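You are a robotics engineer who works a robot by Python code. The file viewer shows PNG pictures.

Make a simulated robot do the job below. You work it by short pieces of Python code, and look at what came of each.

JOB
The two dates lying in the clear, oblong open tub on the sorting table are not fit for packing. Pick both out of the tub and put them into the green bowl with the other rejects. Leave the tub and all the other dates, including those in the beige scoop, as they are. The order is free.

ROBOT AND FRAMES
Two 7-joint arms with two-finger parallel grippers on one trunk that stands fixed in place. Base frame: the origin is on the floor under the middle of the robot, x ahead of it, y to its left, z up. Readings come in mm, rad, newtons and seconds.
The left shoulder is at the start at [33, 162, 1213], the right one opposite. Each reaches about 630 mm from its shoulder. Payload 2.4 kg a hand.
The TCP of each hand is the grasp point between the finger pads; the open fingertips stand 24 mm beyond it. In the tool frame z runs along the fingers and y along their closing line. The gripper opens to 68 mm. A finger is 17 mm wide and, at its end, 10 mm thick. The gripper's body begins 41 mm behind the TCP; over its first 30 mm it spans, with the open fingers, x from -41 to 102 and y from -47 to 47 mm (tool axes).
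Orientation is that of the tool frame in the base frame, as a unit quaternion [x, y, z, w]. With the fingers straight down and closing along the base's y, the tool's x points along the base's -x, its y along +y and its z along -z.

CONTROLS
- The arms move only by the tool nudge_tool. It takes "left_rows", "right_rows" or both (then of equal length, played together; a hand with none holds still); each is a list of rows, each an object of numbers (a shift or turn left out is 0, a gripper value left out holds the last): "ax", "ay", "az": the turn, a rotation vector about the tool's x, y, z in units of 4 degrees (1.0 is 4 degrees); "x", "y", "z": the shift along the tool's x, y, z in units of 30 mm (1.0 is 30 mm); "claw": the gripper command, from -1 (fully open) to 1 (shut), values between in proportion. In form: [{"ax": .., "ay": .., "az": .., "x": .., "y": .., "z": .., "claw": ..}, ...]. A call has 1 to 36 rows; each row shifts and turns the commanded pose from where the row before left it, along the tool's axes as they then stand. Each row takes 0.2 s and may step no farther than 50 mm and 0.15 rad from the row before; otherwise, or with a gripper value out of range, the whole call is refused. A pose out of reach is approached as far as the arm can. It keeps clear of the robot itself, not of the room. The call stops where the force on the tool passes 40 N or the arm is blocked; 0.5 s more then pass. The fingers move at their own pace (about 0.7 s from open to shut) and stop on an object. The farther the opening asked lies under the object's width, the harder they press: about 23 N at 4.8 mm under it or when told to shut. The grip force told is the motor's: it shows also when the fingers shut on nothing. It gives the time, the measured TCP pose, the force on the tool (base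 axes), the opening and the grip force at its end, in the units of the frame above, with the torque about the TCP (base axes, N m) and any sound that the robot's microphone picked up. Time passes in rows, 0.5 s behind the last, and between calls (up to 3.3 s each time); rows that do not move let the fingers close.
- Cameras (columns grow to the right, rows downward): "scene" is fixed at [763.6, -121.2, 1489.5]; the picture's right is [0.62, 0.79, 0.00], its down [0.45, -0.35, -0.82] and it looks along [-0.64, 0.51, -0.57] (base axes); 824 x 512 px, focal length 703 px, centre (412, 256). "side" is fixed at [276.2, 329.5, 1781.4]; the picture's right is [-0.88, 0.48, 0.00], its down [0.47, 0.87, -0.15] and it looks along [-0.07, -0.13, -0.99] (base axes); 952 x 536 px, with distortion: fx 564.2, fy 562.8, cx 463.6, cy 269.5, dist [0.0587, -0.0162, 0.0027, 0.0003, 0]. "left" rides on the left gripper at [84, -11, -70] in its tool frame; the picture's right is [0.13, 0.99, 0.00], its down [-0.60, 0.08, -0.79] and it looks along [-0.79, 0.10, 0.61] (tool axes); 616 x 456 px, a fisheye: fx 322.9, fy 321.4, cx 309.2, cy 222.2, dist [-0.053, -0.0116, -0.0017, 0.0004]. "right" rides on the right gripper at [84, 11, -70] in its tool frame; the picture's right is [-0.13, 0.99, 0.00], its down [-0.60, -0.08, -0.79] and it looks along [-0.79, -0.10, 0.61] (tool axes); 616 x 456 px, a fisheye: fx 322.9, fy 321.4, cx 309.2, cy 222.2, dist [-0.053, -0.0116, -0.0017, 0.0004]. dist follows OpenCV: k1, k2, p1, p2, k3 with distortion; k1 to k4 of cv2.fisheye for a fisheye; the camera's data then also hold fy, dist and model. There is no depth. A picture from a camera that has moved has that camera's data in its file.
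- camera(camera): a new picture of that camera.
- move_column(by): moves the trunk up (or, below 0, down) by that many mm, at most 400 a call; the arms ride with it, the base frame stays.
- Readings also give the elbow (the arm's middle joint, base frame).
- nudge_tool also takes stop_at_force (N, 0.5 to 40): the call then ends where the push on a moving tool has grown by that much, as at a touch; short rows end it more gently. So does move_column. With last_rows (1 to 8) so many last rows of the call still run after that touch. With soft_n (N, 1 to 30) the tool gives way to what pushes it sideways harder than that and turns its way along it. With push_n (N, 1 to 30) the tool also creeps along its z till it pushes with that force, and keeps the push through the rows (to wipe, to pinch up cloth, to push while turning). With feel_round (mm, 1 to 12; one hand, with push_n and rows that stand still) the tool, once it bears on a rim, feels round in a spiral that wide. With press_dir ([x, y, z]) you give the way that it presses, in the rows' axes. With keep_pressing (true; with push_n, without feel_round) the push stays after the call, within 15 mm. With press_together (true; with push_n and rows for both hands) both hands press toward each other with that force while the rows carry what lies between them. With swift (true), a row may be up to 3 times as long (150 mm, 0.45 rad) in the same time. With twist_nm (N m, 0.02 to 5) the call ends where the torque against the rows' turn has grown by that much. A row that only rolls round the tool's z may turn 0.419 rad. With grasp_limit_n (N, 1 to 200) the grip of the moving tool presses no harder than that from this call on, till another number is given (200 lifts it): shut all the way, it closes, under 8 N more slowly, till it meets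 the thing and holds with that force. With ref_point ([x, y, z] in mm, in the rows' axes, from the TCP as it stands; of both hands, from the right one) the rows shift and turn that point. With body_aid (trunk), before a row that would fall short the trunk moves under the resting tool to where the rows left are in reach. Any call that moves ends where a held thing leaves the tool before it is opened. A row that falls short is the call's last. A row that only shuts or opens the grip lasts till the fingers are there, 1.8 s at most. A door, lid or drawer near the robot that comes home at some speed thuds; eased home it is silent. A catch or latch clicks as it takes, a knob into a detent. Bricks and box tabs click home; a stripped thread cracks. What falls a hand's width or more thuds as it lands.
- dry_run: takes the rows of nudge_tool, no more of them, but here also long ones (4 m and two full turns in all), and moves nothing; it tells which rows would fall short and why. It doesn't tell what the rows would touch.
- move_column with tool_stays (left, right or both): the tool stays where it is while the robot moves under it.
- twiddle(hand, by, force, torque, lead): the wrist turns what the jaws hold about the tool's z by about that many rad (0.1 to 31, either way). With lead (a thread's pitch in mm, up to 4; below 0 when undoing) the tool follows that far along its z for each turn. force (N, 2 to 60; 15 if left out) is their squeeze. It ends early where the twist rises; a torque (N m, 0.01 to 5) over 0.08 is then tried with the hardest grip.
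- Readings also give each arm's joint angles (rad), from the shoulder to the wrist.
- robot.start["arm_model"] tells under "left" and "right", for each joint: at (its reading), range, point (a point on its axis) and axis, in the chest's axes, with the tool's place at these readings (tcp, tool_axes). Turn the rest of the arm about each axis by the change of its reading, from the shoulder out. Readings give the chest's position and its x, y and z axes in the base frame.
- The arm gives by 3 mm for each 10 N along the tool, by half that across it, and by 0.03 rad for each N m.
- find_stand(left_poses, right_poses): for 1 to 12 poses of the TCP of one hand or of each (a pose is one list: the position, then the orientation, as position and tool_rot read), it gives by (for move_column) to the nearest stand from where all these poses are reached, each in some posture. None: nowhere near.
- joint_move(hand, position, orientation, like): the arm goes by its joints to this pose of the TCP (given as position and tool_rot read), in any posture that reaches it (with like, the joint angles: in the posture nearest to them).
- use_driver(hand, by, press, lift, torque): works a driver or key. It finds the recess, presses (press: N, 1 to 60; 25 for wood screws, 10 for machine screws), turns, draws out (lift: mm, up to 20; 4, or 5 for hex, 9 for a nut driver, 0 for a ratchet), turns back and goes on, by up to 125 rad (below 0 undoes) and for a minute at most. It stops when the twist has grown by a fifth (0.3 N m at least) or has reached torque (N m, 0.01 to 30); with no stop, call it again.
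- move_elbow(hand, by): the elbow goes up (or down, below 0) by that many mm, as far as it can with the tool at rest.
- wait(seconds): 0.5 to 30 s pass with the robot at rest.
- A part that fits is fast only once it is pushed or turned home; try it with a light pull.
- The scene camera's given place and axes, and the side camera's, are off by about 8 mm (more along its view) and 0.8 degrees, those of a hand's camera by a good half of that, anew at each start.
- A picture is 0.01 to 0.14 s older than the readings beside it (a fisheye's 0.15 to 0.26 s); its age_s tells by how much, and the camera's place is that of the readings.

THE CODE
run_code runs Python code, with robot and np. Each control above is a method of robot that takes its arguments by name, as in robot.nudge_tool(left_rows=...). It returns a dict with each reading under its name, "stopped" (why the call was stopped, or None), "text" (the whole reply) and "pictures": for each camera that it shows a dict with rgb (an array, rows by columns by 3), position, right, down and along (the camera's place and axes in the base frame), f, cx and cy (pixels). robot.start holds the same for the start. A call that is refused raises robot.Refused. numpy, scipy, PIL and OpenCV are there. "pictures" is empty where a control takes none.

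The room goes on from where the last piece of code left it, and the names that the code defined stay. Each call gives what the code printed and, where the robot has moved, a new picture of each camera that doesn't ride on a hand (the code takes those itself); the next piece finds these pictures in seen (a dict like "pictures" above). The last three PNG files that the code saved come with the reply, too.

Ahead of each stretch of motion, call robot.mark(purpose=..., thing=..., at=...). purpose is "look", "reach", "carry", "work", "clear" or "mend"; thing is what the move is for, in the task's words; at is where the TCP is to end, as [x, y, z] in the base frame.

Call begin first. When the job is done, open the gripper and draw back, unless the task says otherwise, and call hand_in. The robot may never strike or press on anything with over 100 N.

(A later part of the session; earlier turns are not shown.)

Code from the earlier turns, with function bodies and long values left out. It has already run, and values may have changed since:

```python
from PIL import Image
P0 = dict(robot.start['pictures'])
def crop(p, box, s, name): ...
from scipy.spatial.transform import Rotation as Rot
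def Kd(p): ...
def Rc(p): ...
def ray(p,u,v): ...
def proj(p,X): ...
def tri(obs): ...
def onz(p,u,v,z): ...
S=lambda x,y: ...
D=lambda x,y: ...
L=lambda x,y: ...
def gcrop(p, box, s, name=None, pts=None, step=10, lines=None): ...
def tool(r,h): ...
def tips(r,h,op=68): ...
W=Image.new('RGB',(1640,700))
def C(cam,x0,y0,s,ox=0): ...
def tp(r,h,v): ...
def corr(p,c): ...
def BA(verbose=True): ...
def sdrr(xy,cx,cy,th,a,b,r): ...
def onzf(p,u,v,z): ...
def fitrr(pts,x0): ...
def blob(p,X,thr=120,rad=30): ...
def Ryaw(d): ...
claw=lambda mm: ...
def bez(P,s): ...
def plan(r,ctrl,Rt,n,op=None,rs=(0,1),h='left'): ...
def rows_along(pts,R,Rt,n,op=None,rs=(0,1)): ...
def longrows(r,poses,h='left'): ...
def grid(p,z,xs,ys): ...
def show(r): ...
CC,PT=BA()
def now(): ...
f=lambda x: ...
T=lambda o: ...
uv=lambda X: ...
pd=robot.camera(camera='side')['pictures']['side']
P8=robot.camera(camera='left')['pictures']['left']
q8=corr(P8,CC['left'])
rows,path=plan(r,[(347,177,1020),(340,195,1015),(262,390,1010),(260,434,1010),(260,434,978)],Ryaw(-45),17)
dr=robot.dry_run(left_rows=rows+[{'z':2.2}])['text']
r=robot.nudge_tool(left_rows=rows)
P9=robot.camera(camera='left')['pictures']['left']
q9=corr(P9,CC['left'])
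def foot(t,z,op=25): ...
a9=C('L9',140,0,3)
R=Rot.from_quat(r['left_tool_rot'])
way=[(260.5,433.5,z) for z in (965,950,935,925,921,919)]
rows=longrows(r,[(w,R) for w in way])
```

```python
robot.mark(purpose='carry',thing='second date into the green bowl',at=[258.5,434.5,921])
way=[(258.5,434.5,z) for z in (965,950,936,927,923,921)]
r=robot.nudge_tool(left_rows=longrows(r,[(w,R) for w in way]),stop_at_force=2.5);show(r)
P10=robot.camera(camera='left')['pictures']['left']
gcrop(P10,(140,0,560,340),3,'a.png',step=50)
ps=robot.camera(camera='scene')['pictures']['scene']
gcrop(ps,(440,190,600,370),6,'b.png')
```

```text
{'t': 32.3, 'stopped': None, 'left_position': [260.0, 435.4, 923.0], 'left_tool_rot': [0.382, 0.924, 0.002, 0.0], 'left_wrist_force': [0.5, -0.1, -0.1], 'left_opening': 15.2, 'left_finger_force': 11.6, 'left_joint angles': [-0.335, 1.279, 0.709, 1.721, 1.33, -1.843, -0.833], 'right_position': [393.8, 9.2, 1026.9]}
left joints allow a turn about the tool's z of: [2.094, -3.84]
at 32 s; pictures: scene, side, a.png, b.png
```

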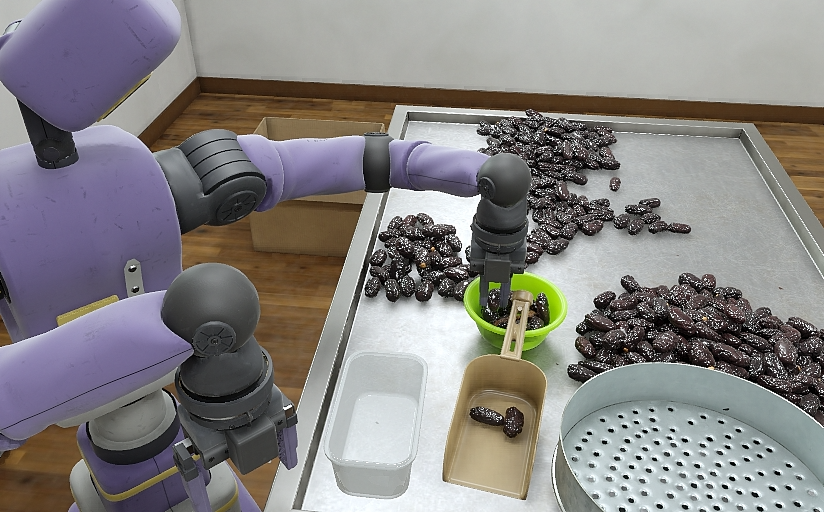

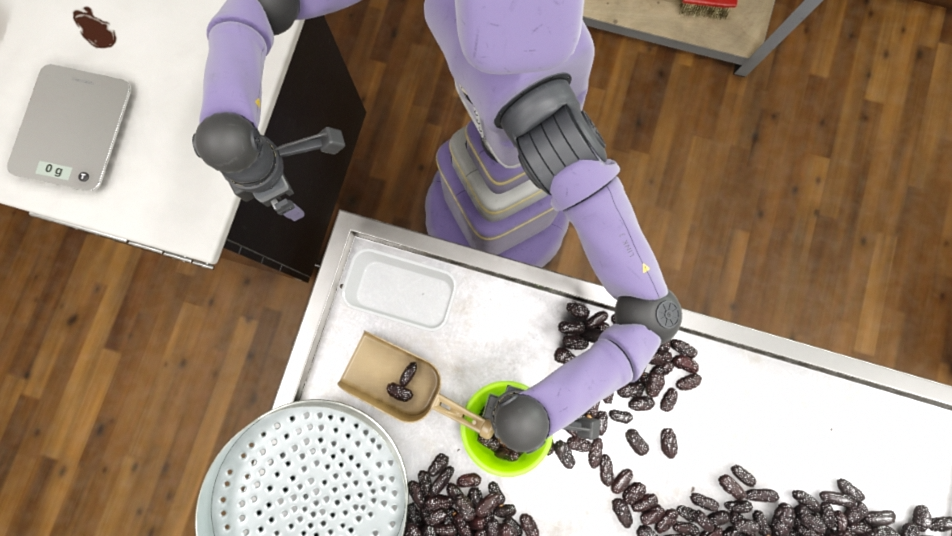

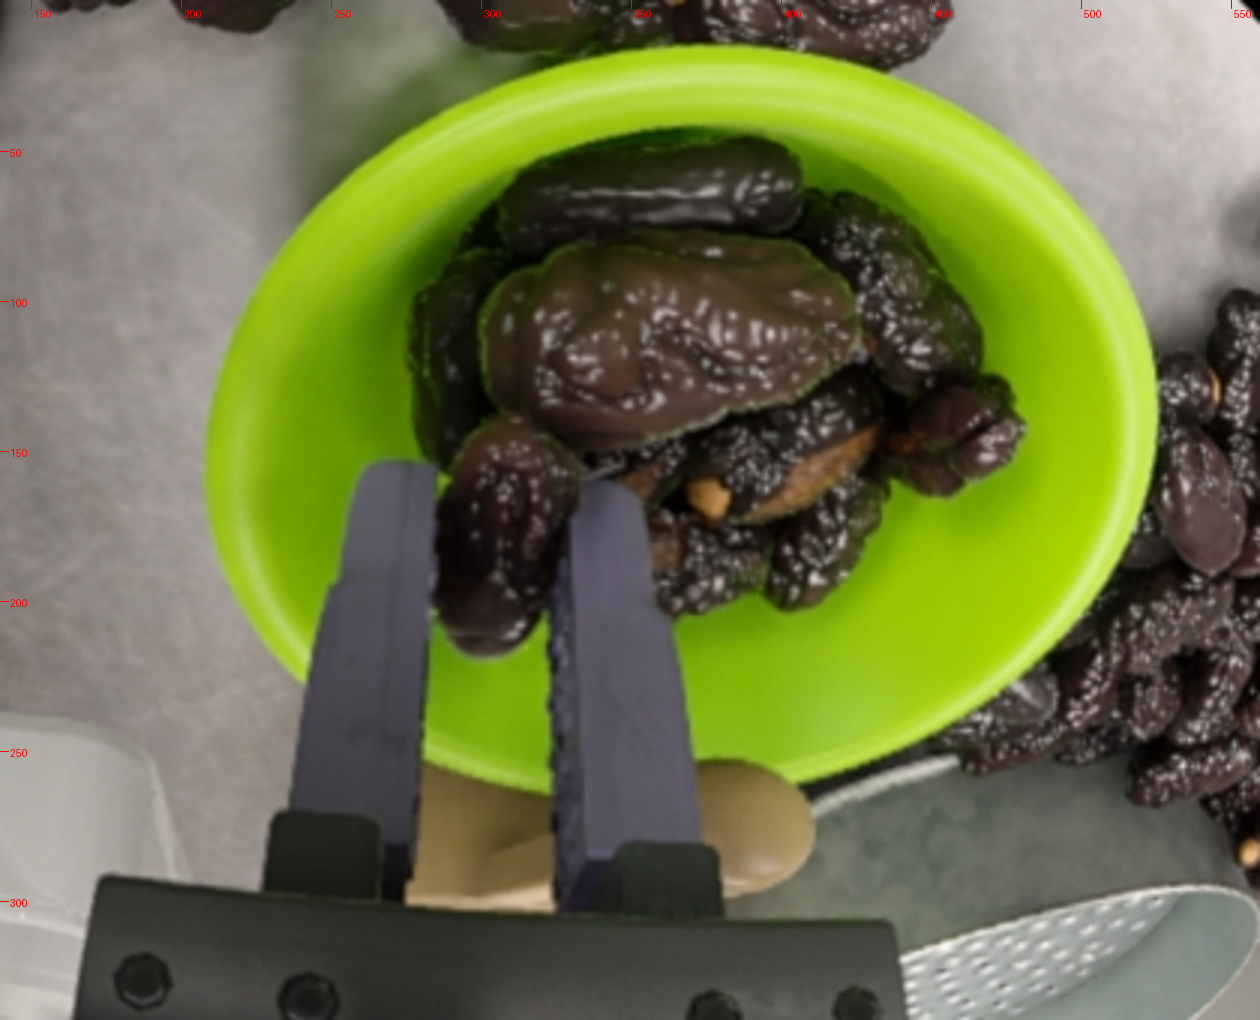

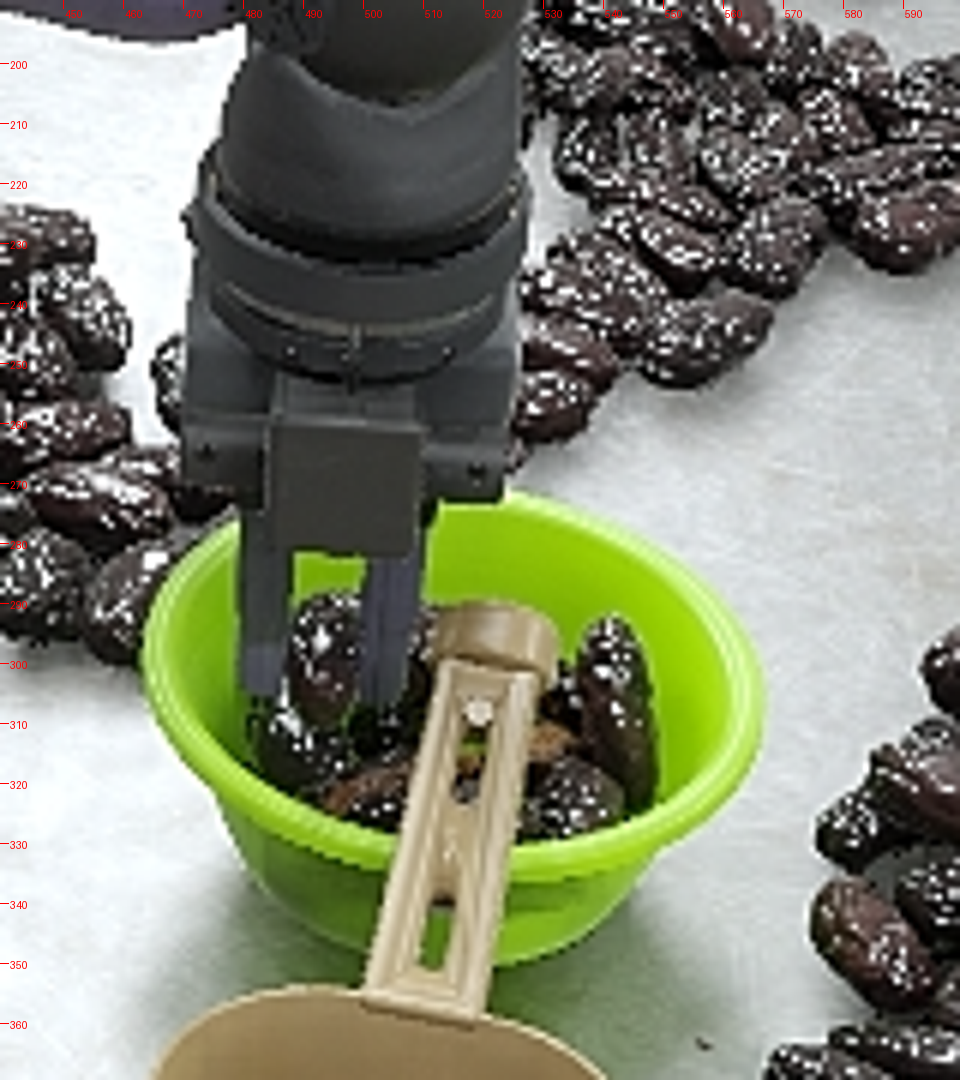

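```python
robot.mark(purpose='clear',thing='second date in the green bowl',at=list(r['left_position']))
r=robot.nudge_tool(left_rows=[{'claw':claw(25)}]);show(r)
P11=robot.camera(camera='left')['pictures']['left']
gcrop(P11,(140,0,560,340),3,'a.png',step=50)
x,y,_=r['left_position']
opts={}
for nm,end,Rt in [('up',(x,y,1040),Ryaw(-45)),('up2',(x,y,1020),Ryaw(-45)),('tilt',(255,400,1050),Rot.from_rotvec(np.radians(20)*np.array([.4,-.92,0]))*Ryaw(-45)),('back',(290,330,1040),Ryaw(-45)),('backtilt',(285,345,1050),Rot.from_rotvec(np.radians(20)*np.array([.1,-.99,0]))*Ryaw(-45))]:
    rows,path=plan(r,[(x-2,y,1000),(x-2,y,min(1030,end[2]-5)),end],Rt,12,rs=(.4,1));opts[nm]=(rows,path)
    print(nm,robot.dry_run(left_rows=rows)['text'])
```

```text
{'t': 33.0, 'stopped': None, 'left_position': [260.5, 435.9, 922.1], 'left_tool_rot': [0.382, 0.924, 0.002, 0.0], 'left_wrist_force': [-0.6, -0.2, -0.2], 'left_opening': 25.1, 'left_finger_force': 0.0, 'left_joint angles': [-0.335, 1.279, 0.707, 1.717, 1.33, -1.841, -0.833], 'right_position': [393.8, 9.2, 1026.9]}
left joints allow a turn about the tool's z of: [2.094, -3.84]
up left hand would fall short: row 10, 11 (row 10: joint 1, 6 at its end (1 is at the shoulder); short by 5.0 mm and 0.0 rad; another posture of the arm reaches the last pose; with body_aid the robot looks for a place from which the rows are in reach)
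up2 every row is in reach
tilt every row is in reach
back every row is in reach
backtilt every row is in reach
at 33 s; pictures: scene, side, a.png
```

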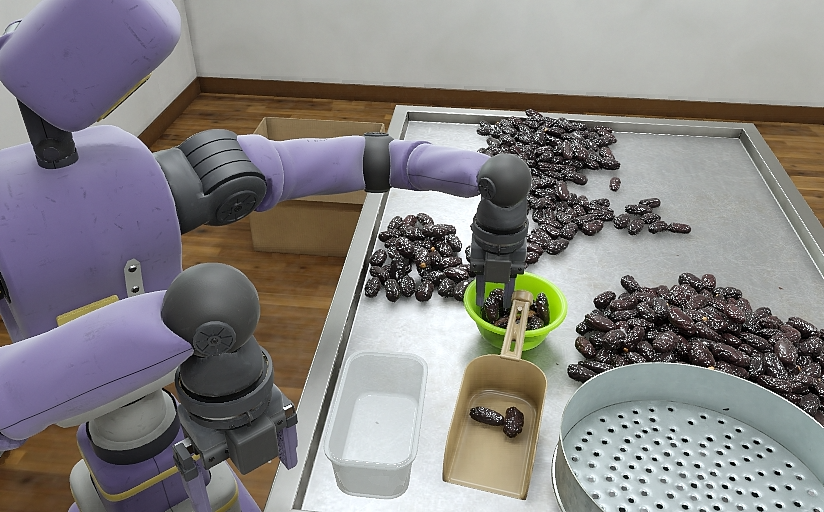

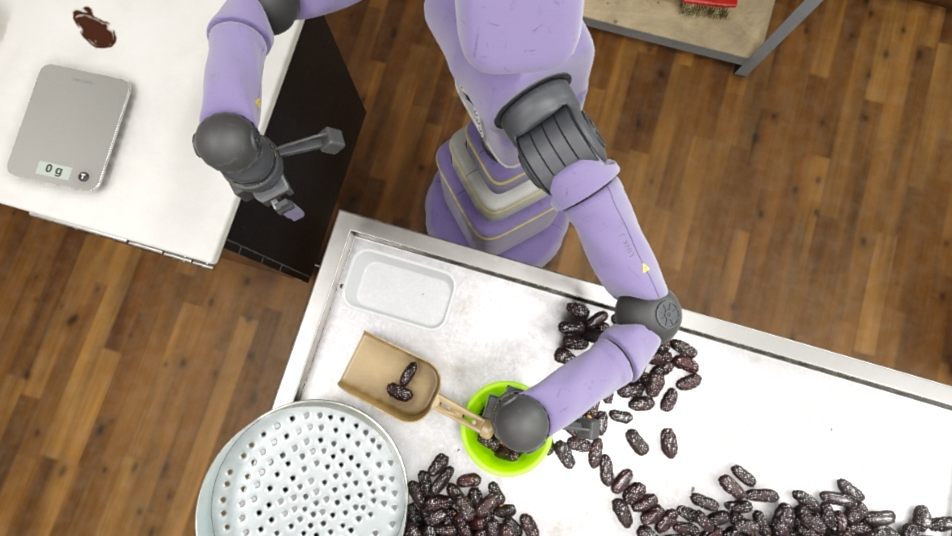

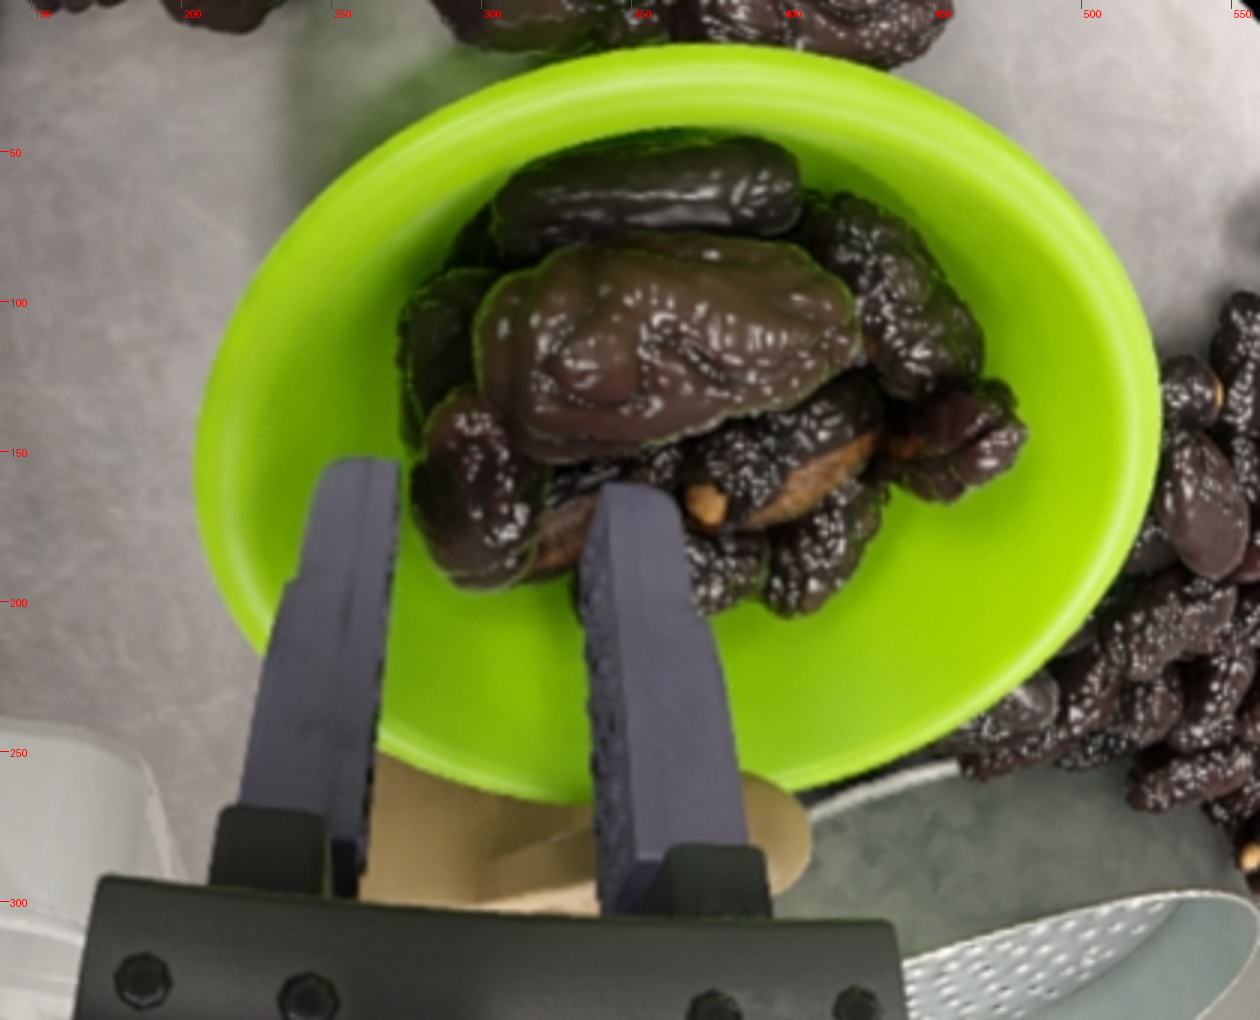

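```python
end=(285,335,1040)
rows,path=plan(r,[(x-5,y-1,1020),(x-5,y-3,1030),end],Ryaw(-45),13)
for row,q_ in zip(rows,path):
    if q_[2]>1005: row['claw']=-1
print(path.round(0))
dr=robot.dry_run(left_rows=rows)['text'];print(dr)
assert 'every row' in dr
robot.mark(purpose='clear',thing='green bowl',at=list(end))
r=robot.nudge_tool(left_rows=rows);show(r)
ps=robot.camera(camera='scene')['pictures']['scene'];pd=robot.camera(camera='side')['pictures']['side']
W=Image.new('RGB',(1800,786));W.paste(gcrop(P0['scene'],(300,250,600,512),3,step=50),(0,0));W.paste(gcrop(ps,(300,250,600,512),3,step=50),(900,0));W.save('a.png')
W=Image.new('RGB',(1560,720));W.paste(gcrop(P0['side'],(440,370,570,490),6),(0,0));W.paste(gcrop(pd,(440,370,570,490),6),(780,0));W.save('b.png')
gcrop(robot.camera(camera='left')['pictures']['left'],(0,0,616,456),2,'c.png',step=50)
```

```text
[[ 260.  436.  925.]
 [ 260.  436.  934.]
 [ 259.  436.  948.]
 [ 258.  435.  965.]
 [ 258.  433.  985.]
 [ 259.  427. 1005.]
 [ 262.  413. 1022.]
 [ 267.  395. 1030.]
 [ 273.  376. 1035.]
 [ 278.  360. 1037.]
 [ 282.  347. 1039.]
 [ 284.  338. 1040.]
 [ 285.  335. 1040.]]
left hand would fall short: row 11 (row 11: the arm would meet the robot's body; short by 13.0 mm and 0.0 rad; another posture of the arm reaches the last pose; with body_aid the robot looks for a place from which the rows are in reach)
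Traceback (most recent call last):
  File "code22", line 8, in <module>
    assert 'every row' in dr
           ^^^^^^^^^^^^^^^^^
AssertionError
at 33 s; pictures: scene, side
```

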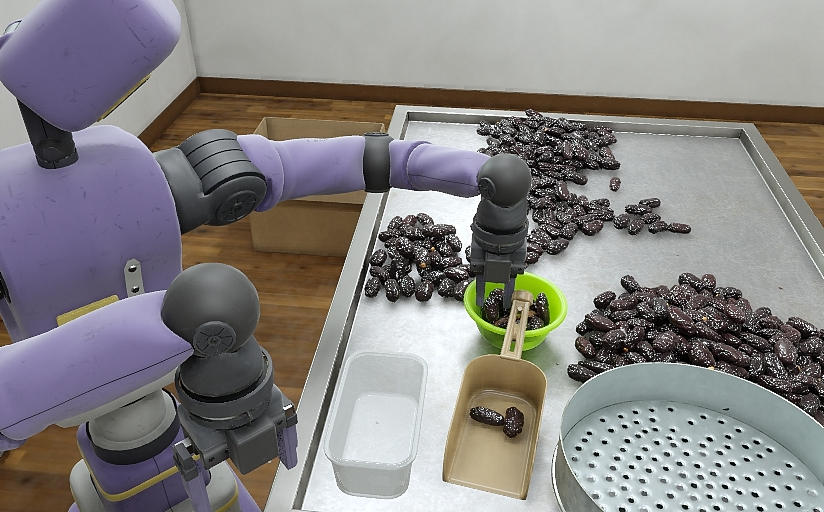

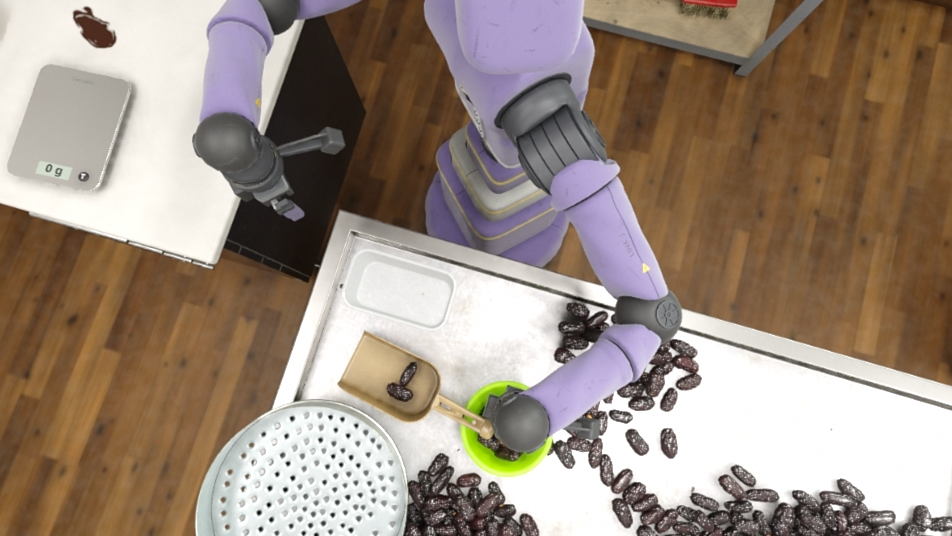

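```python
end=(255,400,1050)
Rt=Rot.from_rotvec(np.radians(20)*np.array([.4,-.92,0]))*Ryaw(-45)
rows,path=plan(r,[(x-5,y-1,1000),(x-5,y-2,1030),end],Rt,12,rs=(.42,1))
for row,q_ in zip(rows,path):
    if q_[2]>1005: row['claw']=-1
print(path.round(0))
dr=robot.dry_run(left_rows=rows)['text'];print(dr)
assert 'every row' in dr
robot.mark(purpose='clear',thing='green bowl',at=list(end))
r=robot.nudge_tool(left_rows=rows);show(r)
ps=robot.camera(camera='scene')['pictures']['scene'];pd=robot.camera(camera='side')['pictures']['side']
W=Image.new('RGB',(1800,786));W.paste(gcrop(P0['scene'],(300,250,600,512),3,step=50),(0,0));W.paste(gcrop(ps,(300,250,600,512),3,step=50),(900,0));W.save('a.png')
W=Image.new('RGB',(1750,735));W.paste(gcrop(P0['scene'],(455,260,580,365),7),(0,0));W.paste(gcrop(ps,(455,260,580,365),7),(875,0));W.save('b.png')
gcrop(robot.camera(camera='left')['pictures']['left'],(0,0,616,456),2,'c.png',step=50)
```

```text
[[ 260.  436.  925.]
 [ 260.  436.  932.]
 [ 259.  436.  944.]
 [ 258.  435.  958.]
 [ 257.  434.  975.]
 [ 257.  433.  992.]
 [ 256.  430. 1009.]
 [ 256.  425. 1024.]
 [ 255.  417. 1036.]
 [ 255.  409. 1044.]
 [ 255.  402. 1049.]
 [ 255.  400. 1050.]]
every row is in reach
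{'t': 35.7, 'stopped': None, 'left_position': [254.7, 399.7, 1048.9], 'left_tool_rot': [0.378, 0.91, 0.124, 0.118], 'left_wrist_force': [0.0, 0.3, -0.5], 'left_opening': 68.0, 'left_finger_force': 0.1, 'left_joint angles': [-0.445, 1.323, 1.281, 2.047, 1.457, -2.019, -0.613], 'right_position': [393.8, 9.2, 1026.9]}
left joints allow a turn about the tool's z of: [2.269, 0.0]
at 36 s; pictures: scene, side, a.png, b.png, c.png
```

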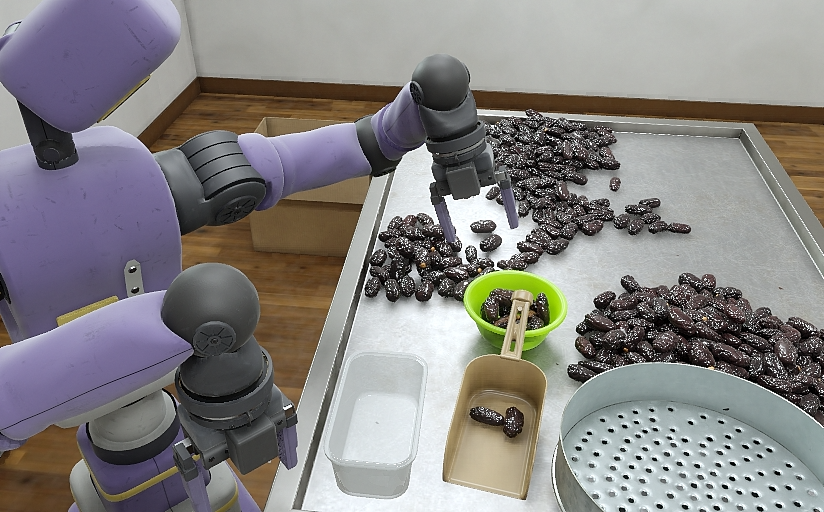

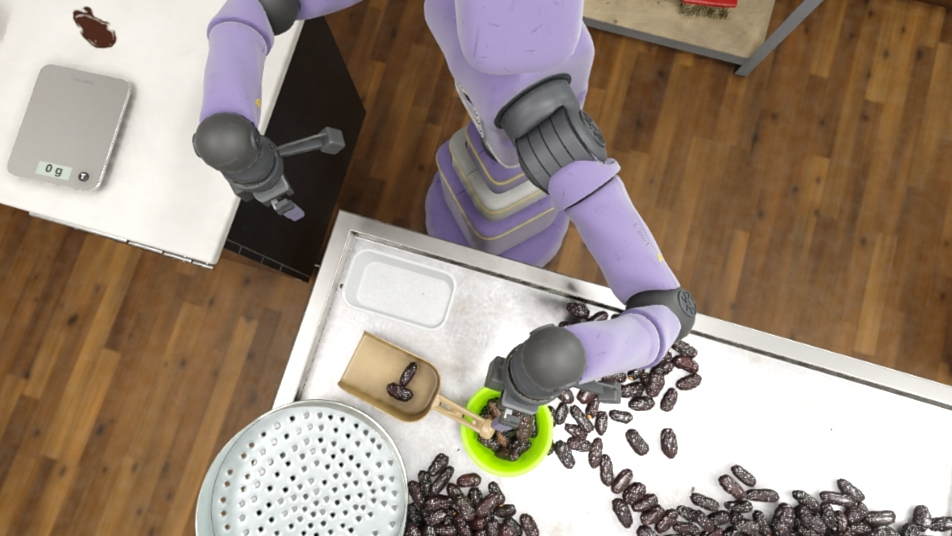

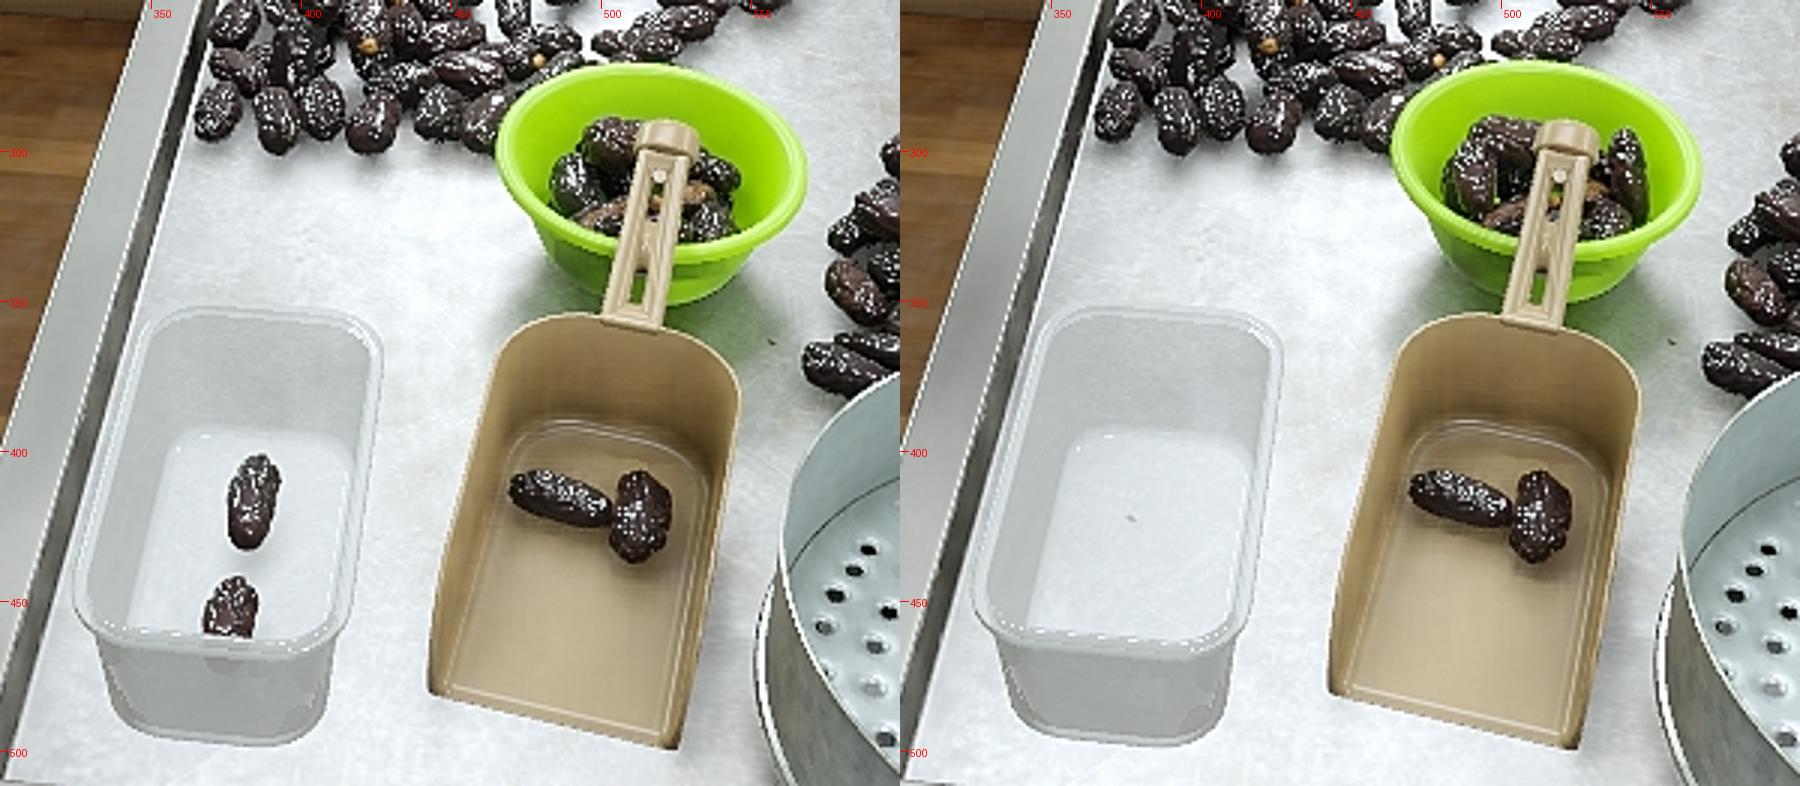

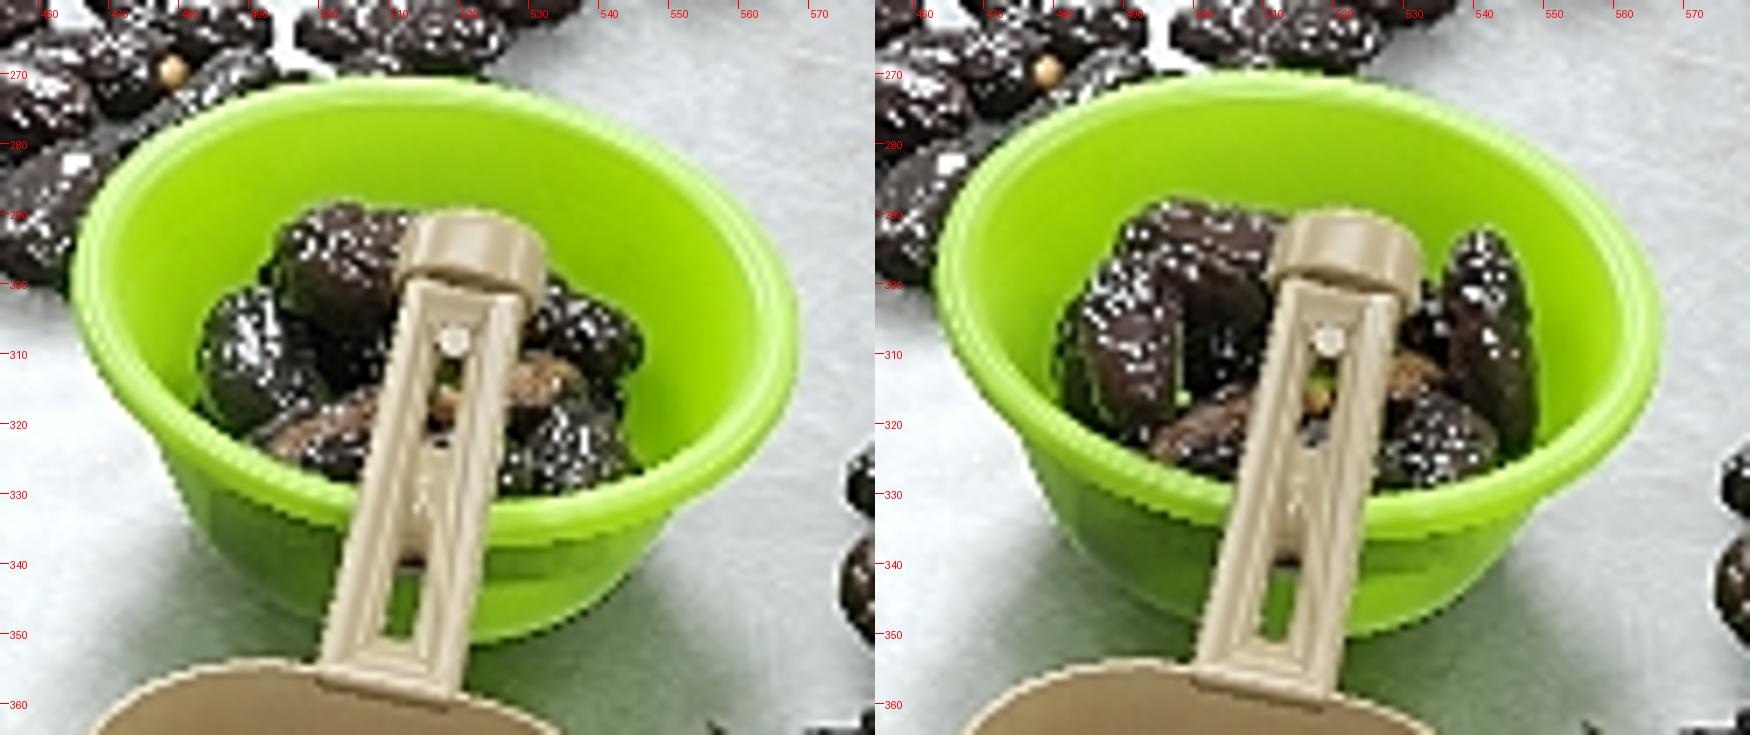

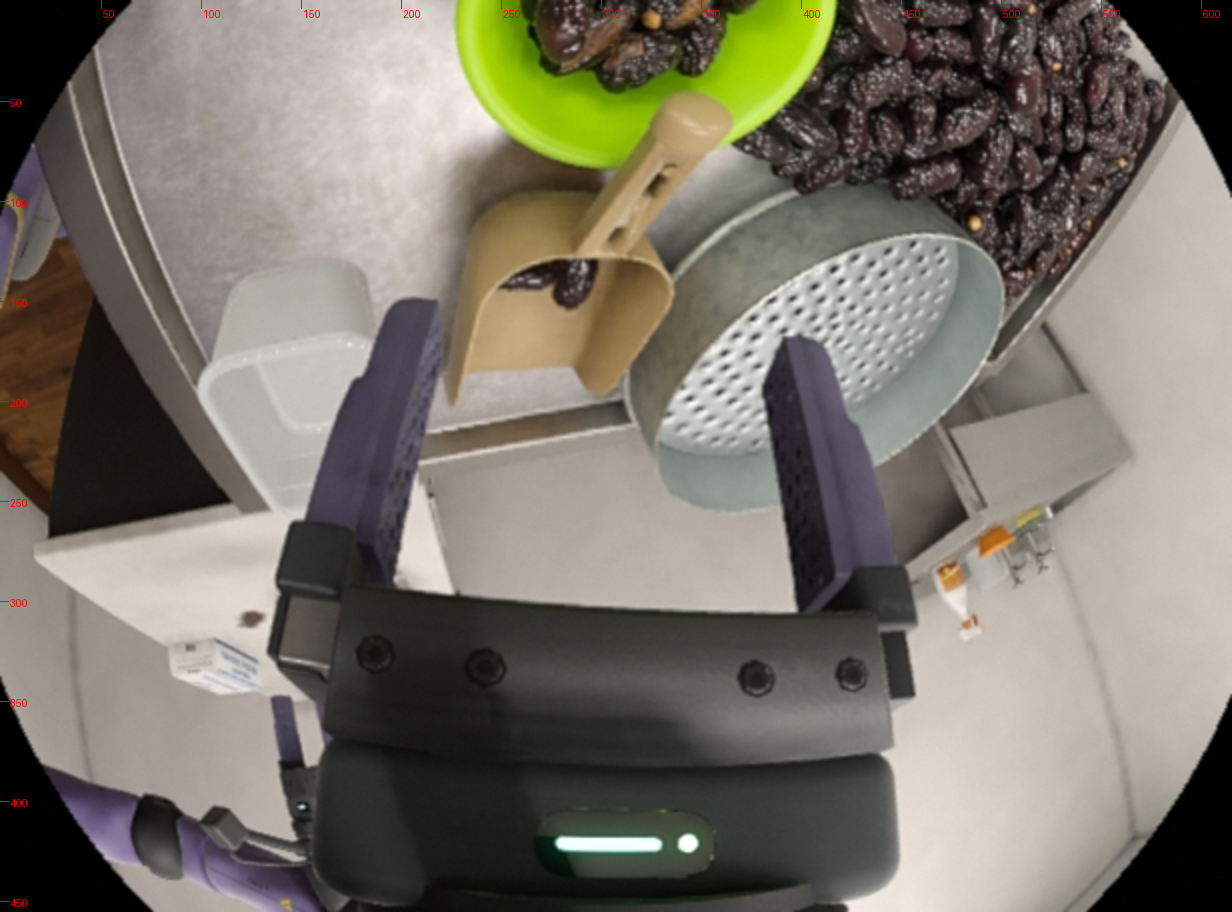

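Request:
hand_in()

```text
Handed in.
```

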